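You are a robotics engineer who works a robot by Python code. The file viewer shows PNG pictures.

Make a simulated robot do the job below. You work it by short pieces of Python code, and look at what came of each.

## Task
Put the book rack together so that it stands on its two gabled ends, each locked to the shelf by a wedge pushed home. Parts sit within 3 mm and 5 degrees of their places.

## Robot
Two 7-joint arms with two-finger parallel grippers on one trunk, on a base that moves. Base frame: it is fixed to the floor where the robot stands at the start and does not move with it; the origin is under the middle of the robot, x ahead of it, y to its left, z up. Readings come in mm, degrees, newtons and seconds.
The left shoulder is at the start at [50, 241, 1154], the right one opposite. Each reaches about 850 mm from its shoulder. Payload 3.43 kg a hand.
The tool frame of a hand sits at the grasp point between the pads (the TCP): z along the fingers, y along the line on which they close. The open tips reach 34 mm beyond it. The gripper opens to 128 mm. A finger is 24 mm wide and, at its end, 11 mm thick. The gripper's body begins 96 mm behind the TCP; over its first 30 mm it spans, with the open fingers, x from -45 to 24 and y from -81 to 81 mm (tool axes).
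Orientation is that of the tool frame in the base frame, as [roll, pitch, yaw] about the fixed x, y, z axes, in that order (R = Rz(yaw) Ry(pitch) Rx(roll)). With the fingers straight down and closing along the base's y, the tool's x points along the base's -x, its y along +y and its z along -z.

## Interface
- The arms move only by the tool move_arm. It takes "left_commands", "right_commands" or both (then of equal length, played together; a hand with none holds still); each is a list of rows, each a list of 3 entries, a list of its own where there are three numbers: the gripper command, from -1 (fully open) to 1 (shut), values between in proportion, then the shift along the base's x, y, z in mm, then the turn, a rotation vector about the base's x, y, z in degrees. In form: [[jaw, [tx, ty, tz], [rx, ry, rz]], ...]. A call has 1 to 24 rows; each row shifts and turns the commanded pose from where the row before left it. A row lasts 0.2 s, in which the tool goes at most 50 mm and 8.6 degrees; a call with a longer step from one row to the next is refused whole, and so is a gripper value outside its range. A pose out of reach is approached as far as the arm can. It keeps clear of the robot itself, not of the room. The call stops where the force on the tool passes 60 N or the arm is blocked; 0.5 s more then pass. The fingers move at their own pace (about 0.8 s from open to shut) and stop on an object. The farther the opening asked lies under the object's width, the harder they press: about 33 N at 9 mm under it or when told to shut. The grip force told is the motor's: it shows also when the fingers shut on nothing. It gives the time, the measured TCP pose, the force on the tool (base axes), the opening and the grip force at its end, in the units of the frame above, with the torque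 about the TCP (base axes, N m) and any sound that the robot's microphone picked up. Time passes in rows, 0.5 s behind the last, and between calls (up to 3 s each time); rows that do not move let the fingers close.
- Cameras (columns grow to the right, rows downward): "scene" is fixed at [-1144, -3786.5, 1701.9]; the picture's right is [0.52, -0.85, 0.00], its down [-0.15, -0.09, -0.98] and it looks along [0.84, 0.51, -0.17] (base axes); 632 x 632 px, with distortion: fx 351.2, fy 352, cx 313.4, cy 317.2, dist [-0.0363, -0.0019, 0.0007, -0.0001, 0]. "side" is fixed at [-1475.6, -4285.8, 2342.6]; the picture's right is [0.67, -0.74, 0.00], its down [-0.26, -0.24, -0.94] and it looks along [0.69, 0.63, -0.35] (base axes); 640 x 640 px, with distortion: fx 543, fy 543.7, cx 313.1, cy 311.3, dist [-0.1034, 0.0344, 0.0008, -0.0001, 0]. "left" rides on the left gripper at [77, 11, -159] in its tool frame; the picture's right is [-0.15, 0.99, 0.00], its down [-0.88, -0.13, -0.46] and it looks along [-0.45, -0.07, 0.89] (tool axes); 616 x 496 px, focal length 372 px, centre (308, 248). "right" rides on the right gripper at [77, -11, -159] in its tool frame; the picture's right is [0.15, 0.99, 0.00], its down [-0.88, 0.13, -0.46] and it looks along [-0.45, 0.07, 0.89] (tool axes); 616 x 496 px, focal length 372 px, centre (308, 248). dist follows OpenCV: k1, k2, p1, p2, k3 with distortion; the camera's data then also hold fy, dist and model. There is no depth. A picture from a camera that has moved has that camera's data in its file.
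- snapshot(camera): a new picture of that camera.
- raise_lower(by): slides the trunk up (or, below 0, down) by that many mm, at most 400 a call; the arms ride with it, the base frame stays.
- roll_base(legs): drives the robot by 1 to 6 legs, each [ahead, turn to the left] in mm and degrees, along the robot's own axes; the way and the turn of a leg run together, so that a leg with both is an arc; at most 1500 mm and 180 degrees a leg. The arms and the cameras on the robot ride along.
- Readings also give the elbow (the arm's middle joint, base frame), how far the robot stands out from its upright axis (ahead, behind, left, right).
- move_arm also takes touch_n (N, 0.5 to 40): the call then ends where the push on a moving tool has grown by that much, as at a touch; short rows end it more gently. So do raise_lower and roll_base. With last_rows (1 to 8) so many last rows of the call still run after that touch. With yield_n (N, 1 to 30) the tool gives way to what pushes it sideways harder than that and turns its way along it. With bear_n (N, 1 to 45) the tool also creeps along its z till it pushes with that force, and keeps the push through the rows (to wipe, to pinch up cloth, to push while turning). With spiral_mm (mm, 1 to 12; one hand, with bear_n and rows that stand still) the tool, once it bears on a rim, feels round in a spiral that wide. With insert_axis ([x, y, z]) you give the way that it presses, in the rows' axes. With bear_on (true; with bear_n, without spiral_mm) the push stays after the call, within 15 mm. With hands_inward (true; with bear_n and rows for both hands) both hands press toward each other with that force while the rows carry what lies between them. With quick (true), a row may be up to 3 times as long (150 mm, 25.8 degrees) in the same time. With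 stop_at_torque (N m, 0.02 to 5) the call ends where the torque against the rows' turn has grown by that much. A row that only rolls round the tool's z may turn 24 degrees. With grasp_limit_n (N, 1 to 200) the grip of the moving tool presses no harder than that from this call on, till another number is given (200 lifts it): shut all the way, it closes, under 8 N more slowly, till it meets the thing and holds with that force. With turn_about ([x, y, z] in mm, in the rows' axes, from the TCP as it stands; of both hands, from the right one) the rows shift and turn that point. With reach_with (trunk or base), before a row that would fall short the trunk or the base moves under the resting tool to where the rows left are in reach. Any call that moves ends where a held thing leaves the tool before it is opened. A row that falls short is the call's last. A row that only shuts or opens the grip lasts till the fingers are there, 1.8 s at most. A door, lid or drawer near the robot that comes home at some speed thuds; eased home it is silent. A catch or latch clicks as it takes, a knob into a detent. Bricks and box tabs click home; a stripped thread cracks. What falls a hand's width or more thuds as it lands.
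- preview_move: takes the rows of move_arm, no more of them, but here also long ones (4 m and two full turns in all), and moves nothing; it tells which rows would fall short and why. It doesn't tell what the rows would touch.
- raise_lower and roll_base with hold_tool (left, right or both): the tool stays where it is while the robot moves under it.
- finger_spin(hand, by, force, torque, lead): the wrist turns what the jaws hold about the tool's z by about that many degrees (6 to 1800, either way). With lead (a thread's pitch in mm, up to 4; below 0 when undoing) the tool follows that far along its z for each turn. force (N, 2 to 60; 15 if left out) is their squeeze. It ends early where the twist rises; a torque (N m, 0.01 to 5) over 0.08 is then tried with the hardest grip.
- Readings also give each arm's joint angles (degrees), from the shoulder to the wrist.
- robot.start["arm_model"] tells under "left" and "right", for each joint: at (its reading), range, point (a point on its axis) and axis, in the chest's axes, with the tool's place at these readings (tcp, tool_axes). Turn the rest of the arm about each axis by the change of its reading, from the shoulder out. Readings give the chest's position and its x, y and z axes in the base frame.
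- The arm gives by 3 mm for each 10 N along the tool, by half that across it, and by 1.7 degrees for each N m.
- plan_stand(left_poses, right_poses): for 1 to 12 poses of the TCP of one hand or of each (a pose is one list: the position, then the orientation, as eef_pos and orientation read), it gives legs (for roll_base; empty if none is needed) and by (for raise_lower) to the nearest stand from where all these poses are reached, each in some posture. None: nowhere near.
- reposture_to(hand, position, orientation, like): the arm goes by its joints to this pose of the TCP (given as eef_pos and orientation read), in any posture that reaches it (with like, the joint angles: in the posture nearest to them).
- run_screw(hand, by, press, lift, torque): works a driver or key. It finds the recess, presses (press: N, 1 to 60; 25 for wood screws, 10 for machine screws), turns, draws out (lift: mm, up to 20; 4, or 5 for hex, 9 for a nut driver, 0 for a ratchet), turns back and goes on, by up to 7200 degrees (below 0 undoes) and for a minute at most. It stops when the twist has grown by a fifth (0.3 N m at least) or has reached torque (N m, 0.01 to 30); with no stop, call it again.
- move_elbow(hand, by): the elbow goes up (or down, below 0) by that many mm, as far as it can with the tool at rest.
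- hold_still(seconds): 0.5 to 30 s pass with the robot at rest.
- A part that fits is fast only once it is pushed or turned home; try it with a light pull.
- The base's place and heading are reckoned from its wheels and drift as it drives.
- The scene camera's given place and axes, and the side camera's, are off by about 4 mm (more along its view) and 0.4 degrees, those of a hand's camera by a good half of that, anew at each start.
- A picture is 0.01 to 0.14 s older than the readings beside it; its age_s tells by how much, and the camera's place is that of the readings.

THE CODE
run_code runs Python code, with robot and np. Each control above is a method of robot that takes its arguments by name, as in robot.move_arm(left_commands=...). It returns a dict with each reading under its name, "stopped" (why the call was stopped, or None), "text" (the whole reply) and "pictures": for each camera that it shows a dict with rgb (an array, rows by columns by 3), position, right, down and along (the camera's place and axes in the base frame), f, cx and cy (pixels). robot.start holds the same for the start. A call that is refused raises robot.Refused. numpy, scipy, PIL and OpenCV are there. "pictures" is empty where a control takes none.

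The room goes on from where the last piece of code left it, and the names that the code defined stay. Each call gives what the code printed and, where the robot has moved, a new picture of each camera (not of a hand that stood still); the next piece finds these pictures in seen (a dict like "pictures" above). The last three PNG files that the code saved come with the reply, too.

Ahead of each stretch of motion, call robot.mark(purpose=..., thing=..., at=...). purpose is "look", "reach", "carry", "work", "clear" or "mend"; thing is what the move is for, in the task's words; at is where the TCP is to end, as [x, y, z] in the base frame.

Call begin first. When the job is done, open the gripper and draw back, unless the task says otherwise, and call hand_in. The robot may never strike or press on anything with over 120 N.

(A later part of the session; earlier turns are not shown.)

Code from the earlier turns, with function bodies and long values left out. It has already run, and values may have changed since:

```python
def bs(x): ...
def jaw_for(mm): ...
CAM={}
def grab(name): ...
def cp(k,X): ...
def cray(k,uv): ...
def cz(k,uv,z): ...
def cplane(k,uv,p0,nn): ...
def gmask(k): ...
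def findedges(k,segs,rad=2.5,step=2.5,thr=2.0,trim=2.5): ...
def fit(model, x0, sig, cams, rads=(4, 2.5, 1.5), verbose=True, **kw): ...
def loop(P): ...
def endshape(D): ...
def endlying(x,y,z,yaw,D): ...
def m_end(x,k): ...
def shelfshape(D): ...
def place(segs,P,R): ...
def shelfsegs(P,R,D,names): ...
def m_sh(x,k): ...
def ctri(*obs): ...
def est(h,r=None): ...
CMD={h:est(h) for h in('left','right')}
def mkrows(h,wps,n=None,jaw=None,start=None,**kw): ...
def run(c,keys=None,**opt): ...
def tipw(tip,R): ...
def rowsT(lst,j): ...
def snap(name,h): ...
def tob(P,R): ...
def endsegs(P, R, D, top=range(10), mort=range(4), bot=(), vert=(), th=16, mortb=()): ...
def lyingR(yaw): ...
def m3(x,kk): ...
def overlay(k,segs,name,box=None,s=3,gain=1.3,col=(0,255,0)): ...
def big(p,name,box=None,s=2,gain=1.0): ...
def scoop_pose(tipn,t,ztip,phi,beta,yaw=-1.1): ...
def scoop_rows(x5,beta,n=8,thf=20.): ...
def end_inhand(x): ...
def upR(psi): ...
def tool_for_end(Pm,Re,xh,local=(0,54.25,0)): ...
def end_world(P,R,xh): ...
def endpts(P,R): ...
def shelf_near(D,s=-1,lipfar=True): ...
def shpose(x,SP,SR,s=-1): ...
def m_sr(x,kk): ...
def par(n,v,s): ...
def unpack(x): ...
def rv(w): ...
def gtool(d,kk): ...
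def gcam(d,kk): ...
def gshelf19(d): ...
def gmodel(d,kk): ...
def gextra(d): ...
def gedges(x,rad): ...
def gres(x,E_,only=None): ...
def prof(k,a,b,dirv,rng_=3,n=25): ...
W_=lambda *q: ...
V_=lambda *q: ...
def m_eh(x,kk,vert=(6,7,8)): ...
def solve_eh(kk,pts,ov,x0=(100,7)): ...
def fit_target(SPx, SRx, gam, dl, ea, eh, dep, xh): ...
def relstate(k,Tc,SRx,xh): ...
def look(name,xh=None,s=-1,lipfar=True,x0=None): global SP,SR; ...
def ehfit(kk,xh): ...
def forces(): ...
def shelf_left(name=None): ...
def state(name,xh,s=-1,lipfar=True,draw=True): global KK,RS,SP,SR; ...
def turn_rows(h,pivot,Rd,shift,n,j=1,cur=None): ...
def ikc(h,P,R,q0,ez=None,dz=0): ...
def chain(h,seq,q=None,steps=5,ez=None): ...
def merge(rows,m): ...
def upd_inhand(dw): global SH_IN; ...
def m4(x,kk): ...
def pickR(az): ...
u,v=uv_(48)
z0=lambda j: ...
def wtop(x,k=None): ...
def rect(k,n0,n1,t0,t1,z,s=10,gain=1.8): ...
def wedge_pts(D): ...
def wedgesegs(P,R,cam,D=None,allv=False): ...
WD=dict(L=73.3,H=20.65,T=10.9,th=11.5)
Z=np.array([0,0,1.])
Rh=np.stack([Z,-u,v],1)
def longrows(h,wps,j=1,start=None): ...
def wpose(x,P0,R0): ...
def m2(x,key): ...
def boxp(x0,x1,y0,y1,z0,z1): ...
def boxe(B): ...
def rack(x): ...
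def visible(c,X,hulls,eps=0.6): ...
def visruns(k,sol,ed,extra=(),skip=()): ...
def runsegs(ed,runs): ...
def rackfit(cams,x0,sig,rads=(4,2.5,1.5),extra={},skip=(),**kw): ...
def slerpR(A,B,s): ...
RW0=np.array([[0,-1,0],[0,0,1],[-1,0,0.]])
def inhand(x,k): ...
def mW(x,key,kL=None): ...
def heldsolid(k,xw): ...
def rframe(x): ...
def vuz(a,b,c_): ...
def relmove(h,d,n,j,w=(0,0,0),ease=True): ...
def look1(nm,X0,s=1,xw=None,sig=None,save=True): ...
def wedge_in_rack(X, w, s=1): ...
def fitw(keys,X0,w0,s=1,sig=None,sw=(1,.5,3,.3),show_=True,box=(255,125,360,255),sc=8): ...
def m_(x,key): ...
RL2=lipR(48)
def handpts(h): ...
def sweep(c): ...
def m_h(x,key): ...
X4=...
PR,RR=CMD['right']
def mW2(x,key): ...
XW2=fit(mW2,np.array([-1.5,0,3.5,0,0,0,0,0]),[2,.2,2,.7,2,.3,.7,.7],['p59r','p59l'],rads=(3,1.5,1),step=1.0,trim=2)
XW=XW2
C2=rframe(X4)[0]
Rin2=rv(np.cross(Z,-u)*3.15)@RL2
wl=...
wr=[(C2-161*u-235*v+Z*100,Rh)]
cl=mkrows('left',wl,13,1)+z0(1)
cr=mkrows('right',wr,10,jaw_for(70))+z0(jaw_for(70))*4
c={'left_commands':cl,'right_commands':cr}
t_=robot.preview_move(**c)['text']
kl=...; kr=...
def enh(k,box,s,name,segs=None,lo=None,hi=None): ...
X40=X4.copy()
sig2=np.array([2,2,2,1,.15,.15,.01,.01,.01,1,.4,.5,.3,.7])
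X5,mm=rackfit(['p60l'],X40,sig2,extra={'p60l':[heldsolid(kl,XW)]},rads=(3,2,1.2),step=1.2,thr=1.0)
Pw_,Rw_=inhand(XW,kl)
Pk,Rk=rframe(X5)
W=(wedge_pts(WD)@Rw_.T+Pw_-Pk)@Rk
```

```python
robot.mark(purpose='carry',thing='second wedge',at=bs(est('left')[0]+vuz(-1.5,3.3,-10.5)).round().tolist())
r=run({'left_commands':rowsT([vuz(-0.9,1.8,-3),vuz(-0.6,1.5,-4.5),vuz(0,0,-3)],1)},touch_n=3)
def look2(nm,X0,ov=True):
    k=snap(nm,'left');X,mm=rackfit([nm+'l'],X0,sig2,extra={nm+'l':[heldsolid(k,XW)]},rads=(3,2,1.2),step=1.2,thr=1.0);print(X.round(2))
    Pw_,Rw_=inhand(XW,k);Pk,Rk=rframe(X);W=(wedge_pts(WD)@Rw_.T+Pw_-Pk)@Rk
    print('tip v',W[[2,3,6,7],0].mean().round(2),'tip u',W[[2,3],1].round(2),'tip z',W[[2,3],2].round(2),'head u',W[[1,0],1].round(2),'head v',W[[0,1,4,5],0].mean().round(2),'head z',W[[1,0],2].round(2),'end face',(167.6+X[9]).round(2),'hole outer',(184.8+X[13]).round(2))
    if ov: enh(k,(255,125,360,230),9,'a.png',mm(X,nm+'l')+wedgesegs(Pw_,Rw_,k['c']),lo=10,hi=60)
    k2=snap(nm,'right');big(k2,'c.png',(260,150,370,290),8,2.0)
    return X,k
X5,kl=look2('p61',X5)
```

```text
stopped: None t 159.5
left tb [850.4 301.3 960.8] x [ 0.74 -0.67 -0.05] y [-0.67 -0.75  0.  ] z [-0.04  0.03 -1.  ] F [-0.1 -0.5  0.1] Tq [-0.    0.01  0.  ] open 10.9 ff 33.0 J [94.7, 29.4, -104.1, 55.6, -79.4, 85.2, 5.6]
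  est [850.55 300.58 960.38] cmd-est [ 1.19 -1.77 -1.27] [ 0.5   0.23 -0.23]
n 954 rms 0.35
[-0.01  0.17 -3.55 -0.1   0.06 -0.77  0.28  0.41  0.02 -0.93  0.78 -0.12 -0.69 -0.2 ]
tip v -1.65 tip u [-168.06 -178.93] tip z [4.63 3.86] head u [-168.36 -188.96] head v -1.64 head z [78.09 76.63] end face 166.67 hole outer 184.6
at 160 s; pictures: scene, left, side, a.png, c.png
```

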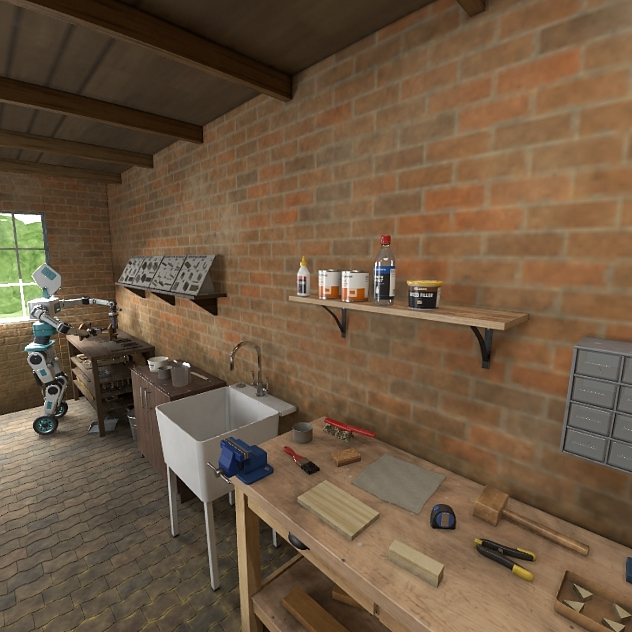

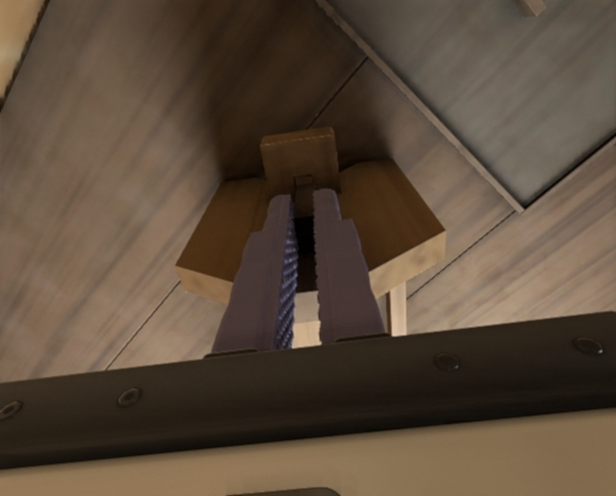

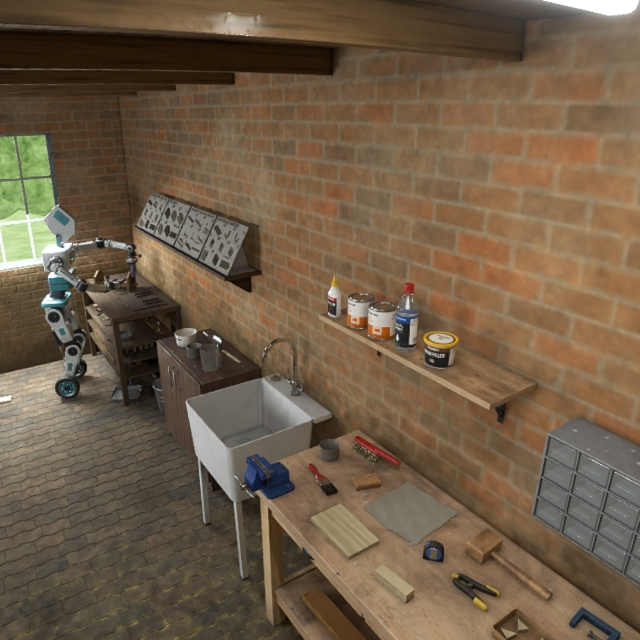

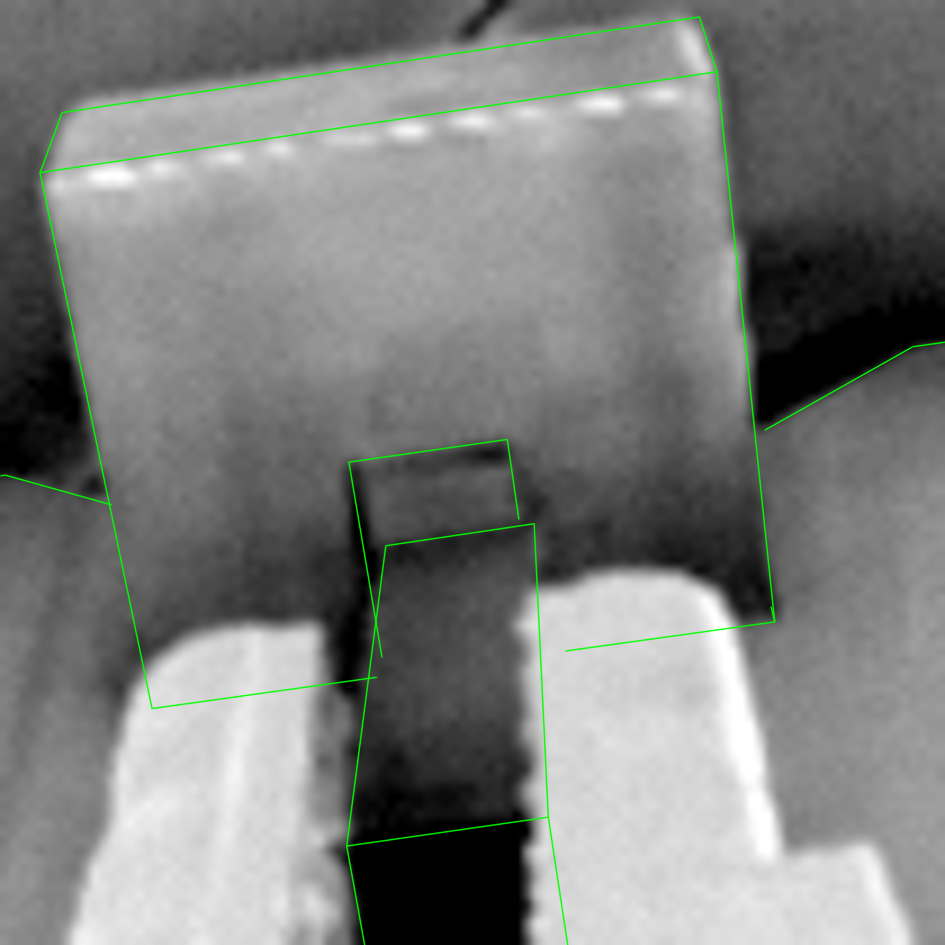

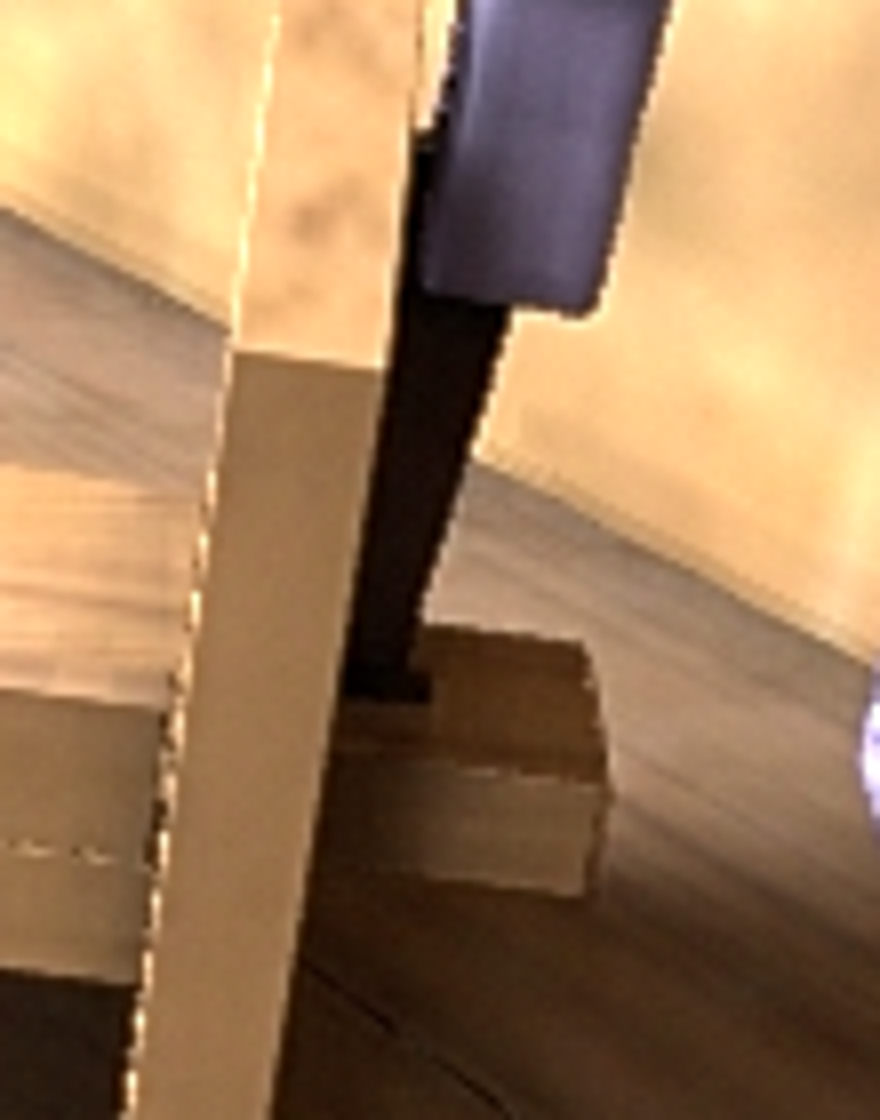

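```python
r=run({'left_commands':rowsT([vuz(0.5,-0.2,-0.7),vuz(0.5,-0.2,-0.8)],1)},touch_n=3)
X5,kl=look2('p62',X5)
```

```text
stopped: None t 160.3
left tb [852.6 299.7 959.5] x [ 0.74 -0.67 -0.05] y [-0.67 -0.75  0.  ] z [-0.04  0.03 -1.  ] F [-0.8  0.4  0.9] Tq [ 0.02 -0.05  0.02] open 10.9 ff 33.4 J [94.5, 29.2, -104.1, 55.2, -79.5, 85.1, 5.4]
  est [852.12 299.77 958.98] cmd-est [ 0.59 -0.48 -1.37] [ 0.47  0.26 -0.22]
n 958 rms 0.32
[ 0.74 -0.48 -4.53 -0.06  0.06 -1.15  0.28  0.41  0.02 -1.08  1.2  -0.21 -0.59 -0.09]
tip v -1.67 tip u [-168.83 -179.7 ] tip z [3.2  2.36] head u [-169.64 -190.23] head v -1.71 head z [76.66 75.06] end face 166.52 hole outer 184.71
at 160 s; pictures: scene, side, a.png, c.png
```

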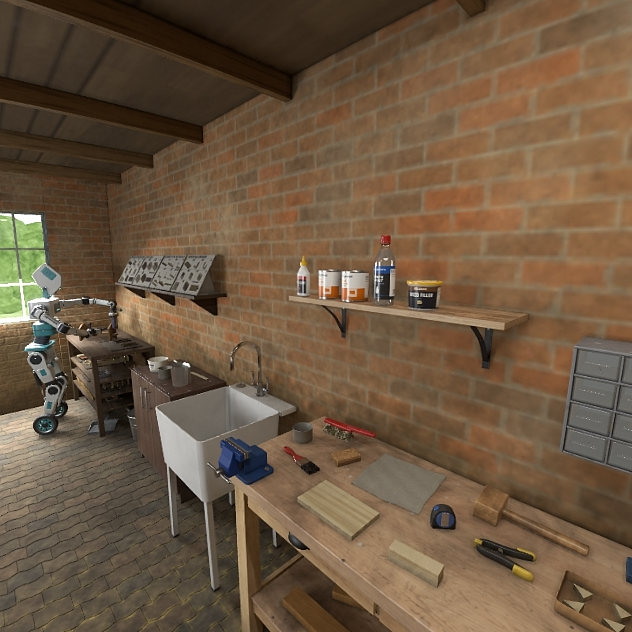

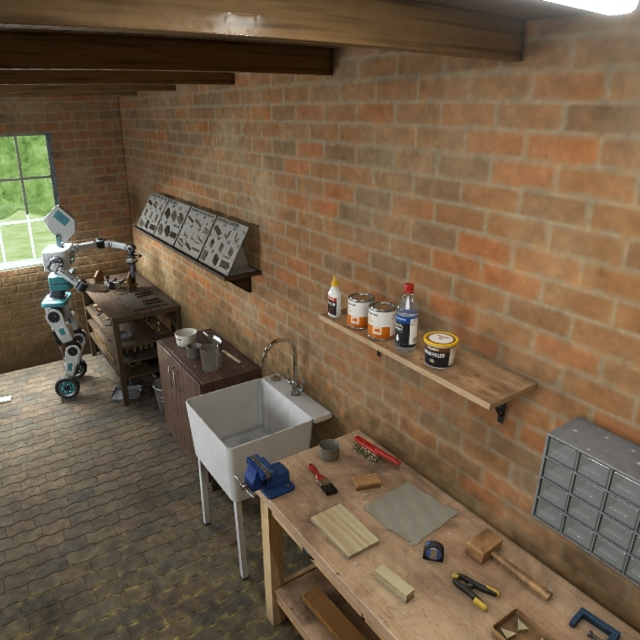

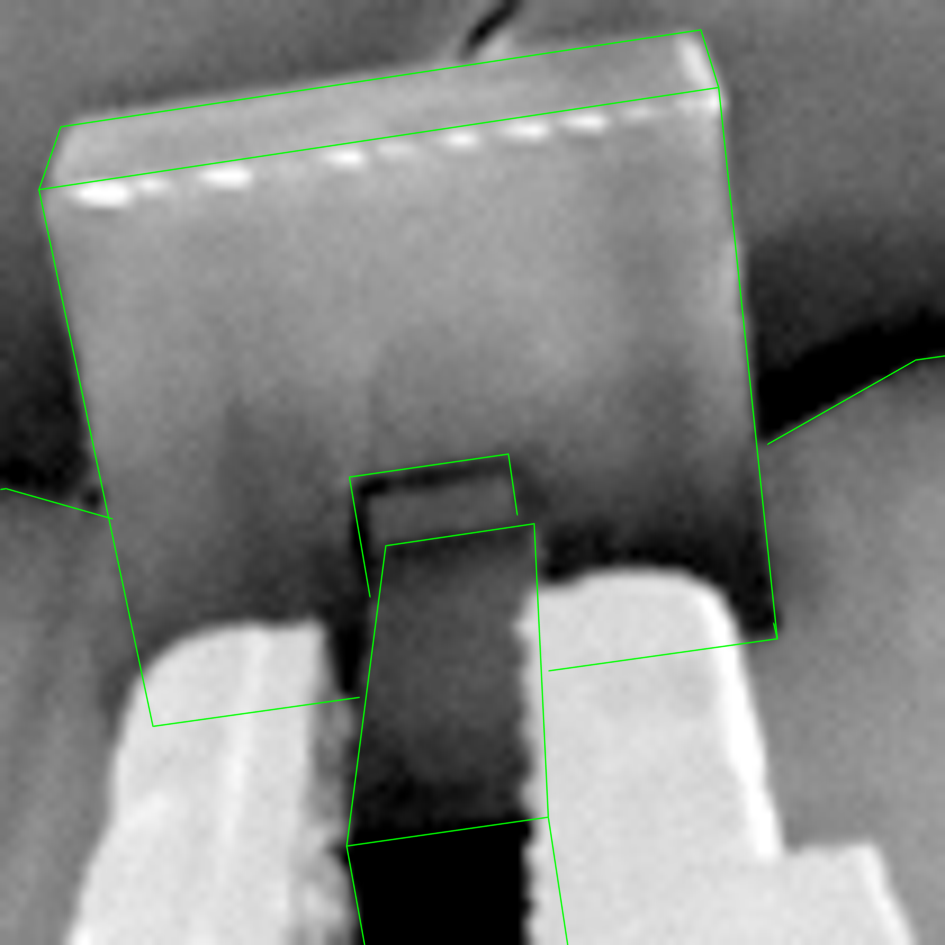

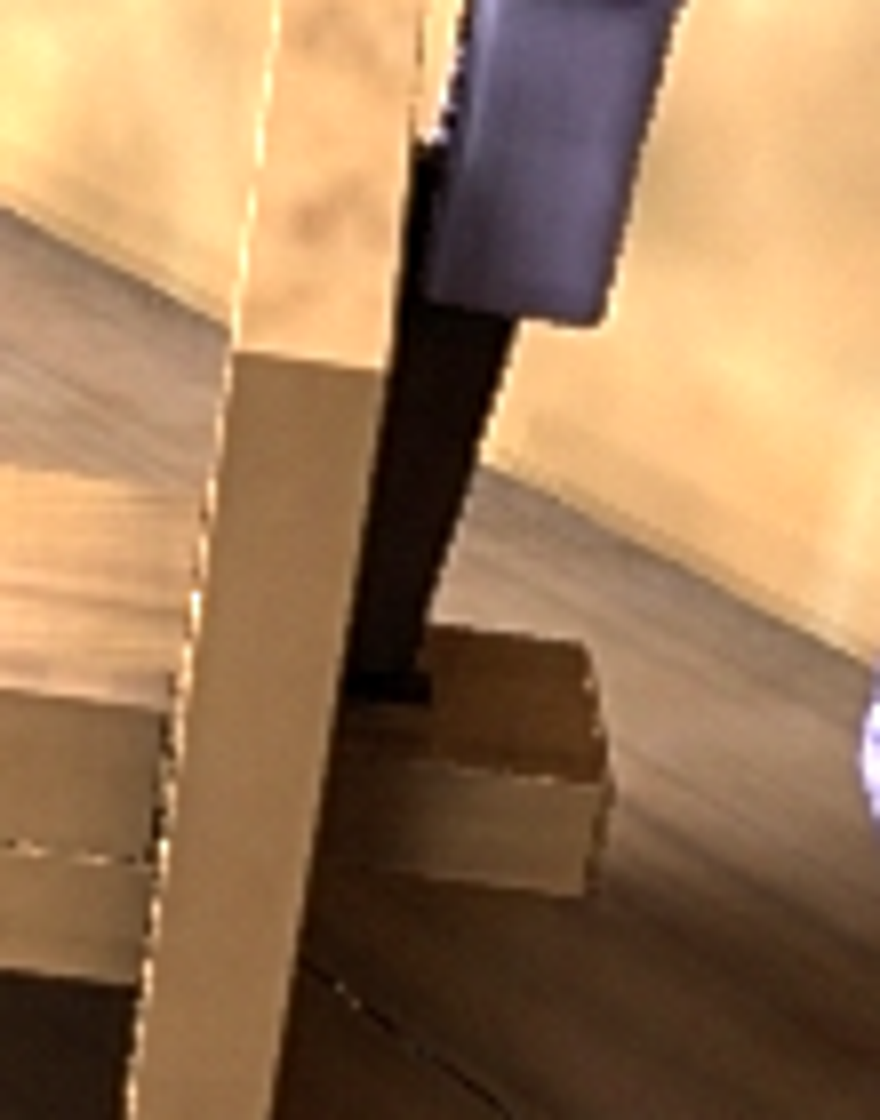

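```python
r=run({'left_commands':rowsT([vuz(0.7,0,0),vuz(0.7,0,-0.3)],1)},touch_n=3)
X5[5]=0;X5[10]=0;X5[2]=-2
X5,kl=look2('p63',X5)
```

```text
stopped: None t 160.9
left tb [853.5 300.8 957.7] x [ 0.74 -0.67 -0.05] y [-0.67 -0.75  0.  ] z [-0.04  0.03 -1.  ] F [-0.3 -0.8 -0.4] Tq [ 0.01 -0.02 -0.03] open 10.9 ff 33.5 J [94.4, 29.2, -104.1, 54.9, -79.5, 85.1, 5.2]
  est [853.03 300.93 957.74] cmd-est [ 0.61 -0.6  -0.43] [ 0.46  0.24 -0.27]
n 937 rms 0.33
[ 0.51 -0.13 -2.8  -0.12  0.04 -0.44  0.28  0.41  0.02 -0.86  0.47 -0.12 -0.47 -0.2 ]
tip v -0.31 tip u [-168.9  -179.78] tip z [2.54 1.83] head u [-168.81 -189.41] head v -0.29 head z [76.   74.66] end face 166.74 hole outer 184.6
at 161 s; pictures: scene, side, a.png, c.png
```

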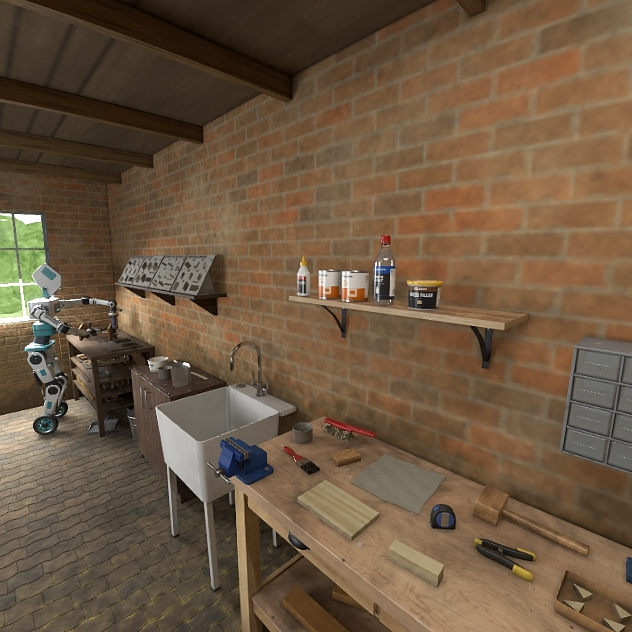

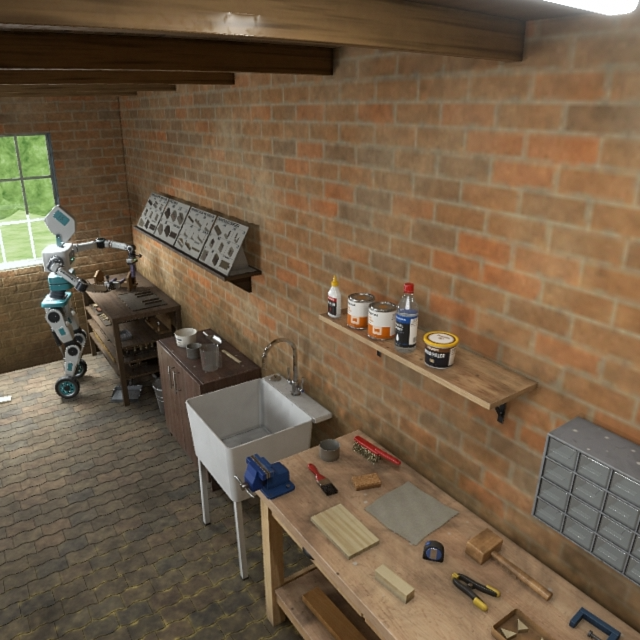

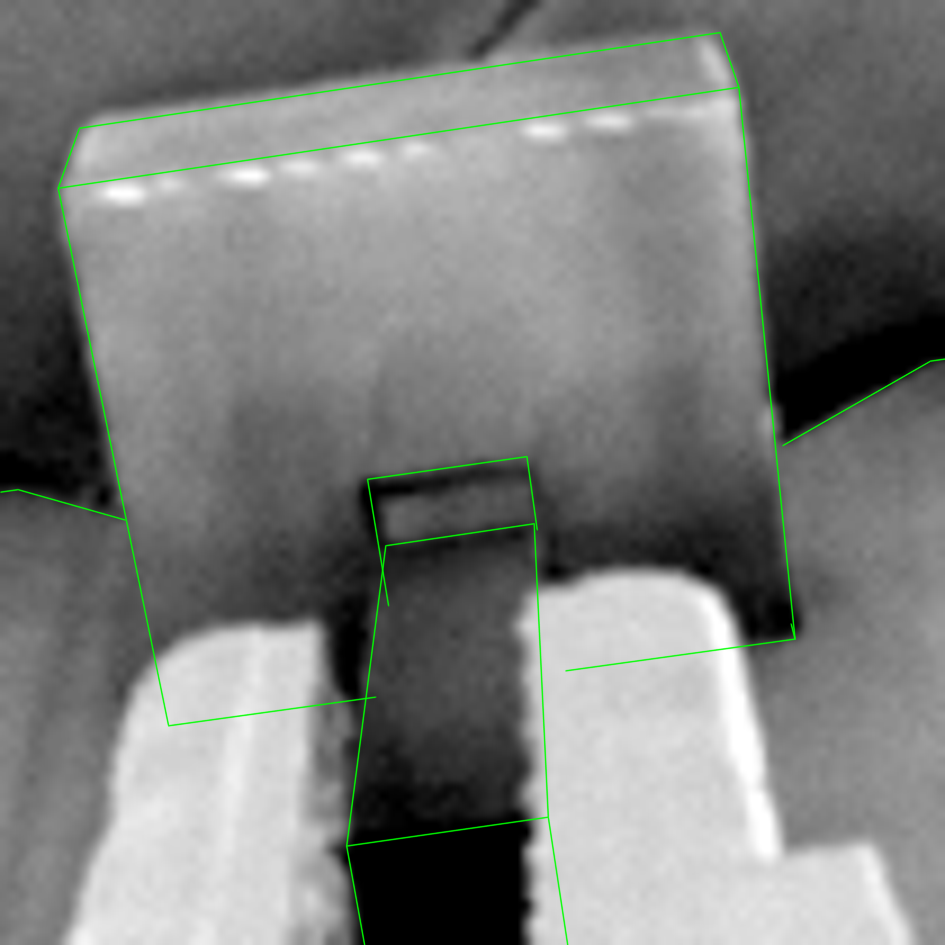

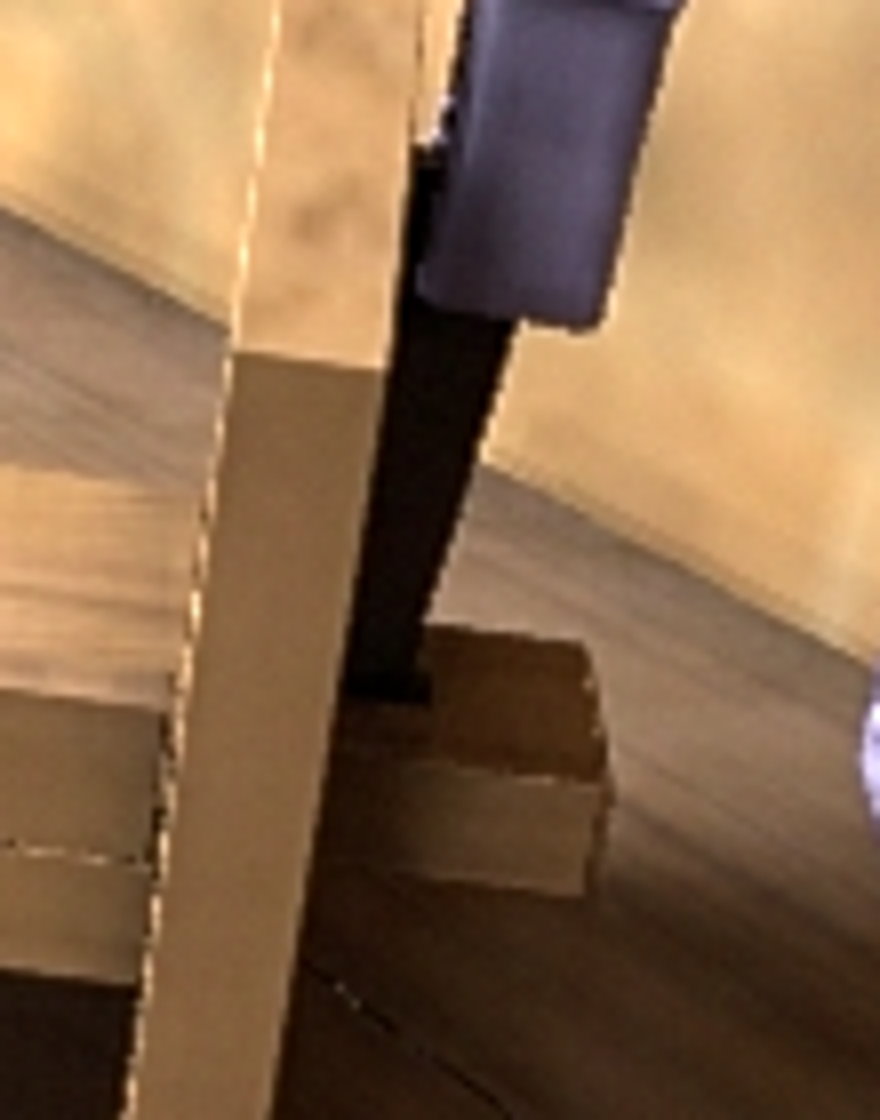

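```python
robot.mark(purpose='work',thing='second wedge',at=bs(est('left')[0]+vuz(0.3,1,-53)).round().tolist())
rows=rowsT([vuz(0.3,0,-1.5),vuz(0,0,-2),vuz(0,0,-3),vuz(0,0,-5),vuz(0,0,-5),vuz(0,0.2,-5),vuz(0,0.2,-5),vuz(0,0.2,-5),vuz(0,0.2,-5),vuz(0,0,-5)],1)
r=run({'left_commands':rows},touch_n=4)
forces()
X5[5]=0;X5[10]=0;X5[2]=-2
X5,kl=look2('p64',X5)
```

```text
stopped: None t 163.3
left tb [852.9 303.  917.5] x [ 0.74 -0.67 -0.05] y [-0.67 -0.75  0.  ] z [-0.04  0.03 -1.  ] F [-0.3 -0.7 -0.1] Tq [0.02 0.03 0.  ] open 10.9 ff 32.8 J [90.4, 28.7, -104.6, 53.9, -80.7, 81.2, 4.8]
  est [852.45 302.33 917.53] cmd-est [ 0.8  -1.24 -1.72] [ 0.47  0.24 -0.23]
left F(v,u,z) [-0.75 -0.21 -0.1 ] T [ 0.04 -0.    0.  ]
right F(v,u,z) [ 0.1  -0.56 -0.2 ] T [0.   0.   0.02]
n 826 rms 0.33
[ 0.14  0.15 -2.67 -0.02  0.04 -0.43  0.28  0.41  0.02 -0.75  0.41 -0.16 -0.29  0.33]
tip v 0.45 tip u [-167.42 -178.3 ] tip z [-37.85 -38.56] head u [-167.35 -187.95] head v 0.44 head z [35.62 34.27] end face 166.85 hole outer 185.13
at 163 s; pictures: scene, left, side, a.png, c.png
```

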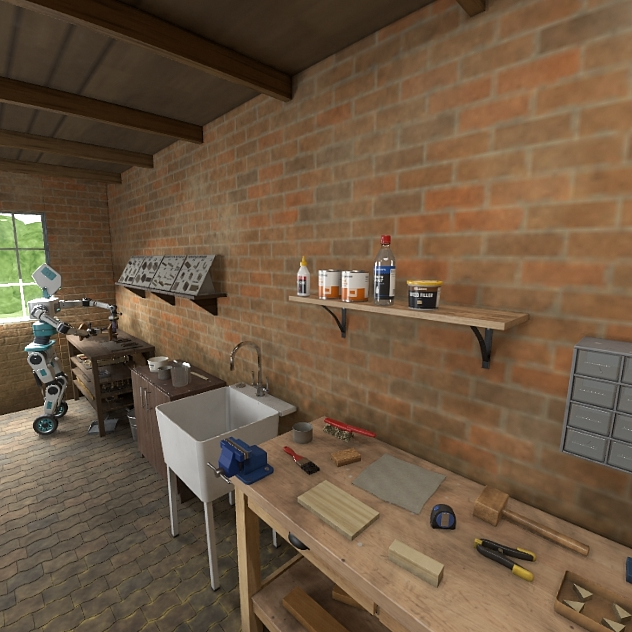

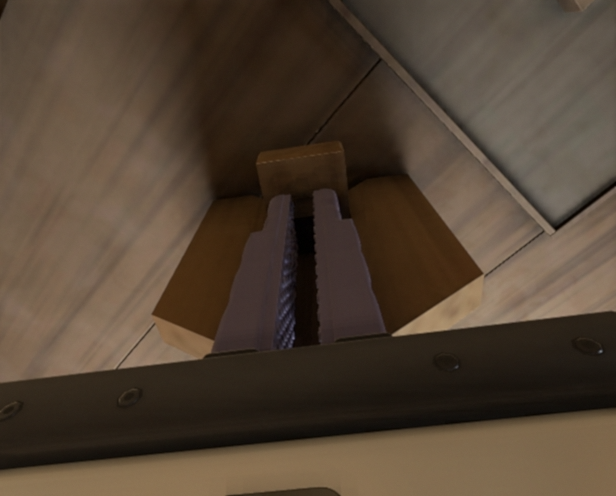

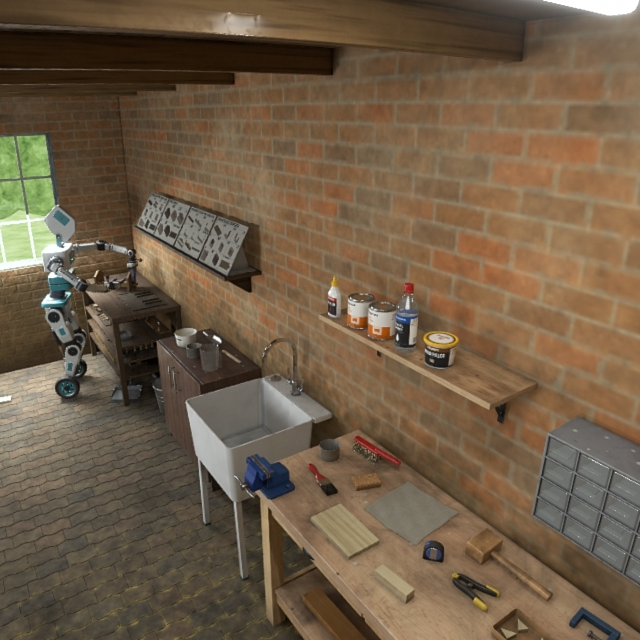

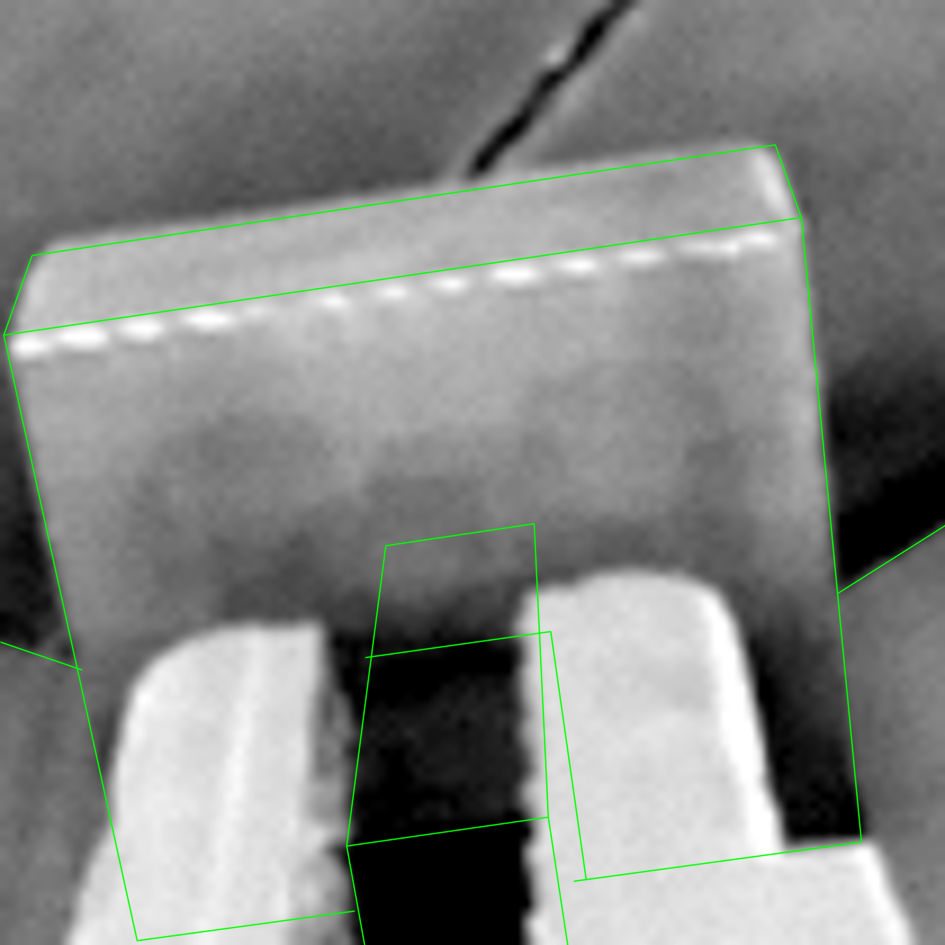

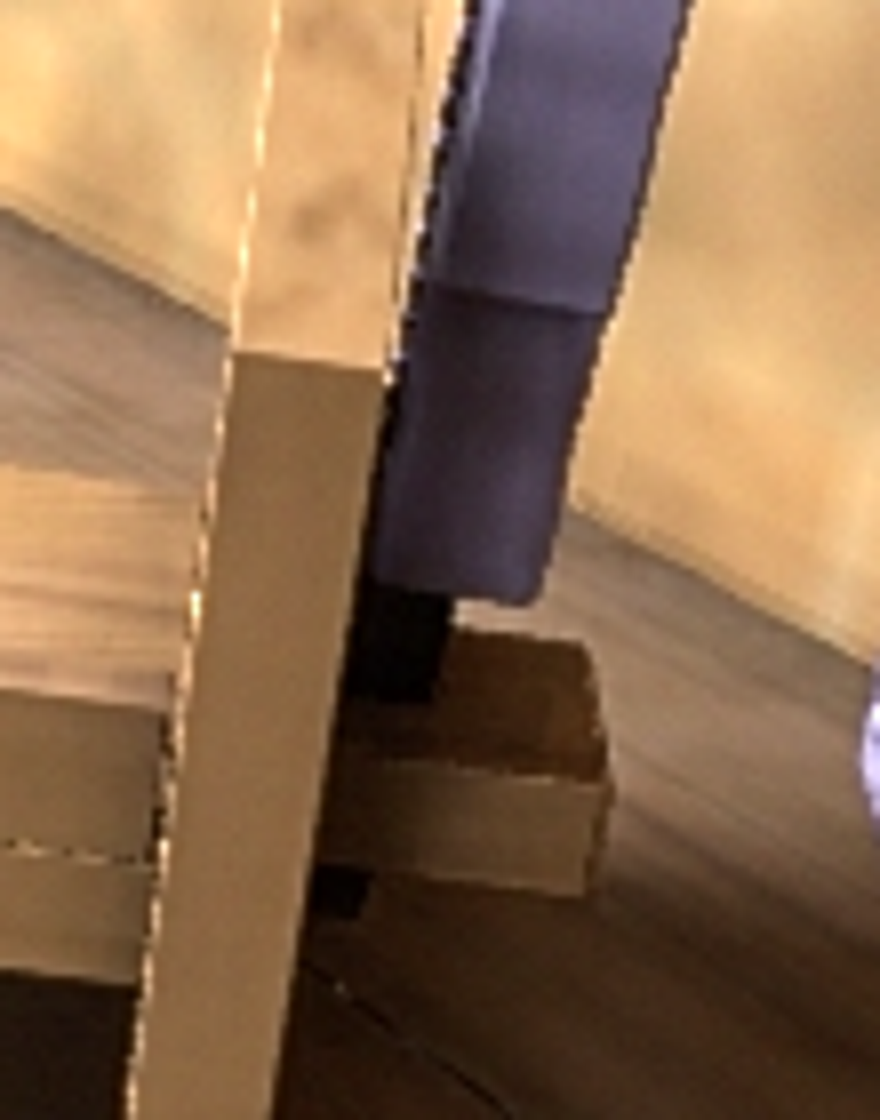

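```python
robot.mark(purpose='work',thing='second wedge',at=bs(est('left')[0]+vuz(0,0,-13)).round().tolist())
r=run({'left_commands':rowsT([vuz(0,0.05,-3)]*11,1)},touch_n=35)
forces();print([ (k_,r[k_]) for k_ in r if 'sound' in k_ or 'heard' in k_])
X5[5]=0;X5[10]=0;X5[2]=-2
X5,kl=look2('p65',X5)
```

```text
stopped: None t 165.9
left tb [852.4 301.5 897.6] x [ 0.75 -0.66 -0.05] y [-0.67 -0.75  0.  ] z [-0.04  0.03 -1.  ] F [-3.5  3.4 26. ] Tq [ 0.2   0.19 -0.06] open 11.0 ff 32.9 J [87.9, 27.3, -104.6, 51.1, -81.1, 79.6, 3.6]
  est [852.26 301.38 897.91] cmd-est [  0.59   0.07 -15.1 ] [ 0.38  0.17 -0.29]
left F(v,u,z) [ 0.17  4.85 26.  ] T [ 0.28 -0.02 -0.06]
right F(v,u,z) [-0.36 -0.36  0.3 ] T [ 0.02 -0.01  0.02]
[]
n 682 rms 0.34
[-0.13 -0.54 -2.84 -0.02  0.12 -0.5   0.28  0.41  0.02 -1.44  0.56 -0.12 -0.13  0.33]
tip v 0.45 tip u [-166.93 -177.8 ] tip z [-57.29 -58.03] head u [-167.07 -187.67] head v 0.3 head z [16.17 14.76] end face 166.16 hole outer 185.13
at 166 s; pictures: scene, left, side, a.png, c.png
```

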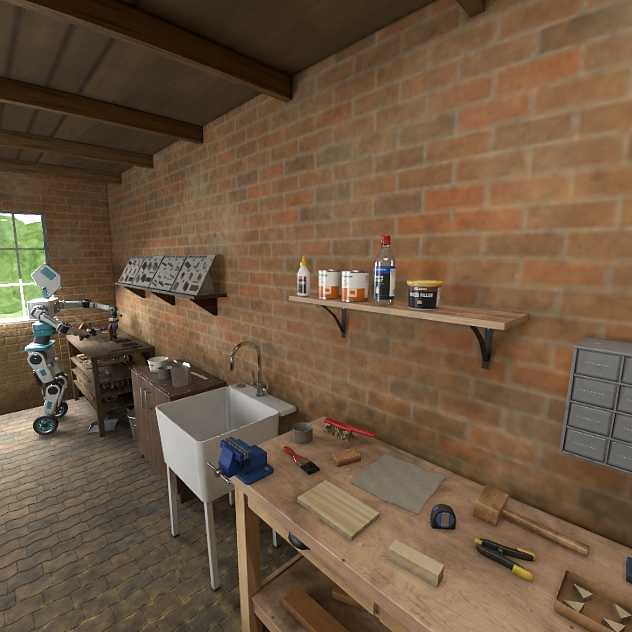

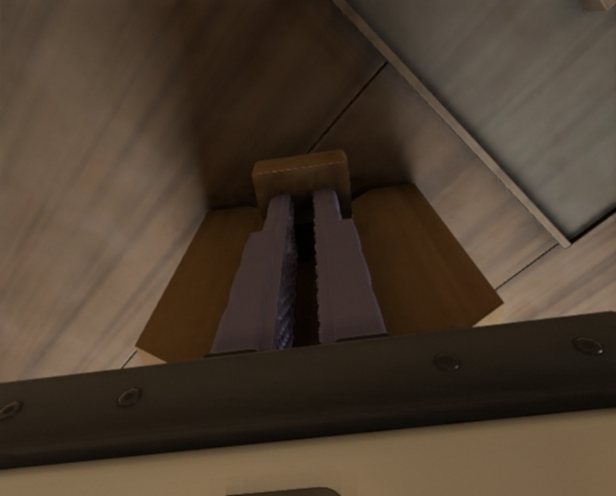

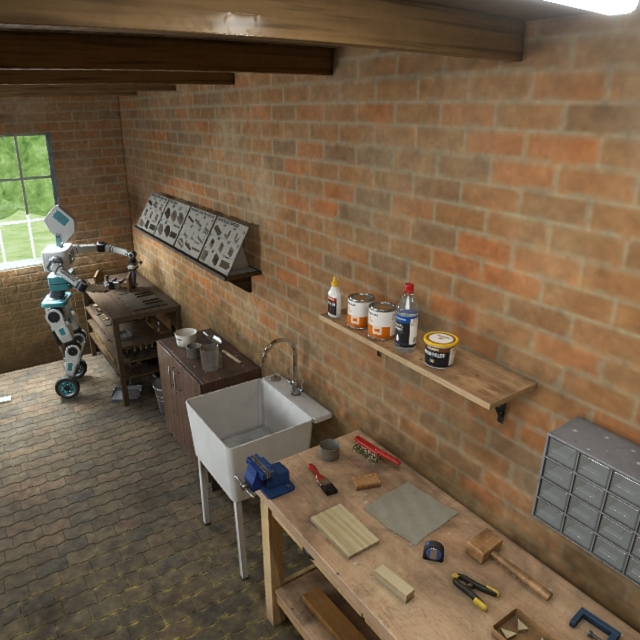

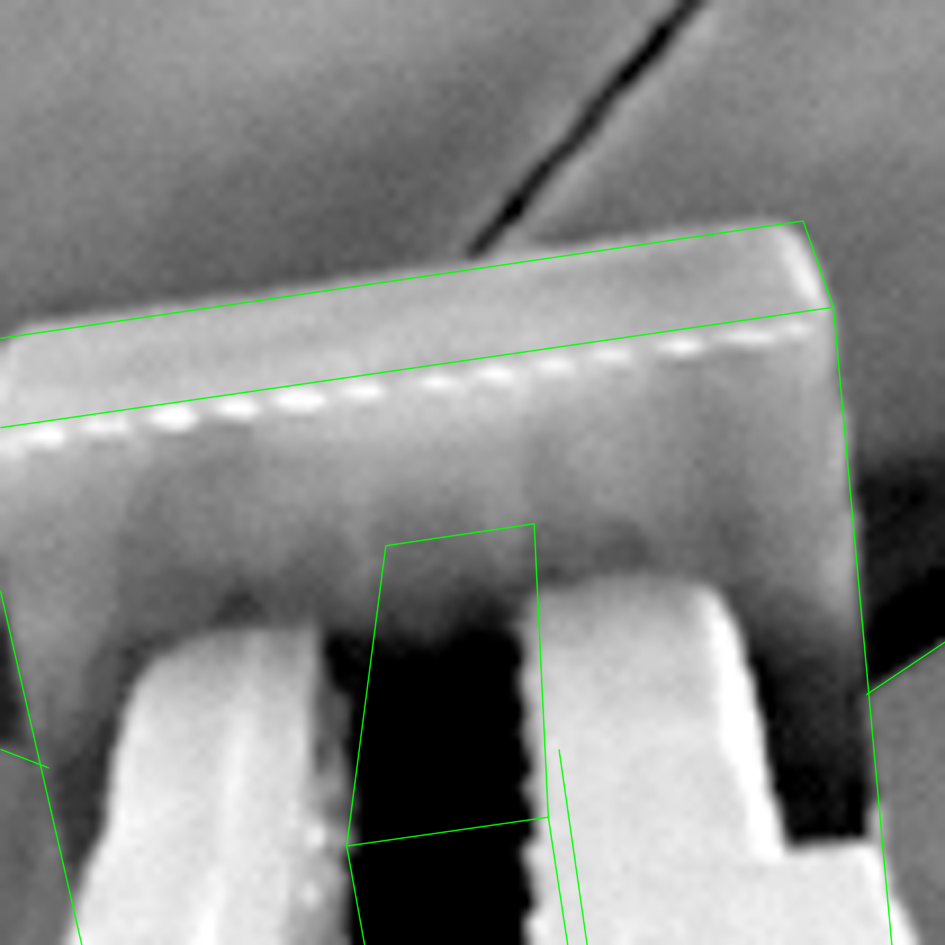

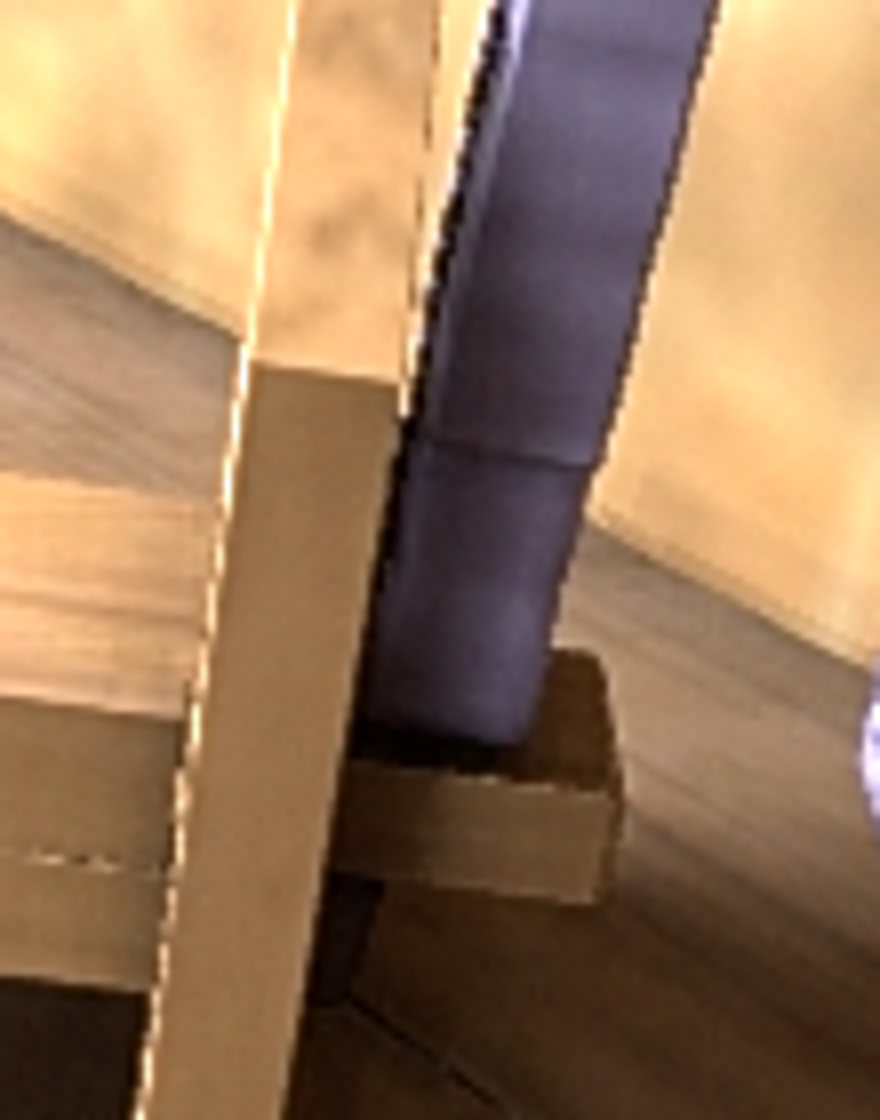

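```python
robot.mark(purpose='work',thing='second wedge',at=bs(est('left')[0]+vuz(0,0,1)).round().tolist())
r=run({'left_commands':rowsT([vuz(0,-0.3,6),vuz(0,-0.2,7),vuz(0,0,4),vuz(0,0,1.5),[0,0,0],[0,0,0]],1)})
forces()
kr=snap('p66','right');big(kr,'c.png',(260,150,370,290),8,2.0)
big(CAM['p64r'],'a.png',(285,225,345,290),14,3.0);big(kr,'b.png',(285,225,345,290),14,3.0)
```

```text
stopped: None t 167.2
left tb [852.3 302.3 900.3] x [ 0.74 -0.67 -0.04] y [-0.67 -0.75  0.  ] z [-0.03  0.03 -1.  ] F [-1.8  1.3  0. ] Tq [-0.14 -0.22  0.01] open 10.9 ff 33.2 J [88.5, 28.4, -104.6, 53.2, -81.4, 79.4, 4.5]
  est [852.41 302.77 899.57] cmd-est [ 0.81 -1.65  1.74] [ 0.58  0.44 -0.2 ]
left F(v,u,z) [-0.19  2.19  0.  ] T [-0.26 -0.04  0.01]
right F(v,u,z) [-0.27  0.31 -0.7 ] T [0.01 0.01 0.  ]
at 167 s; pictures: scene, right, side, c.png, a.png, b.png
```

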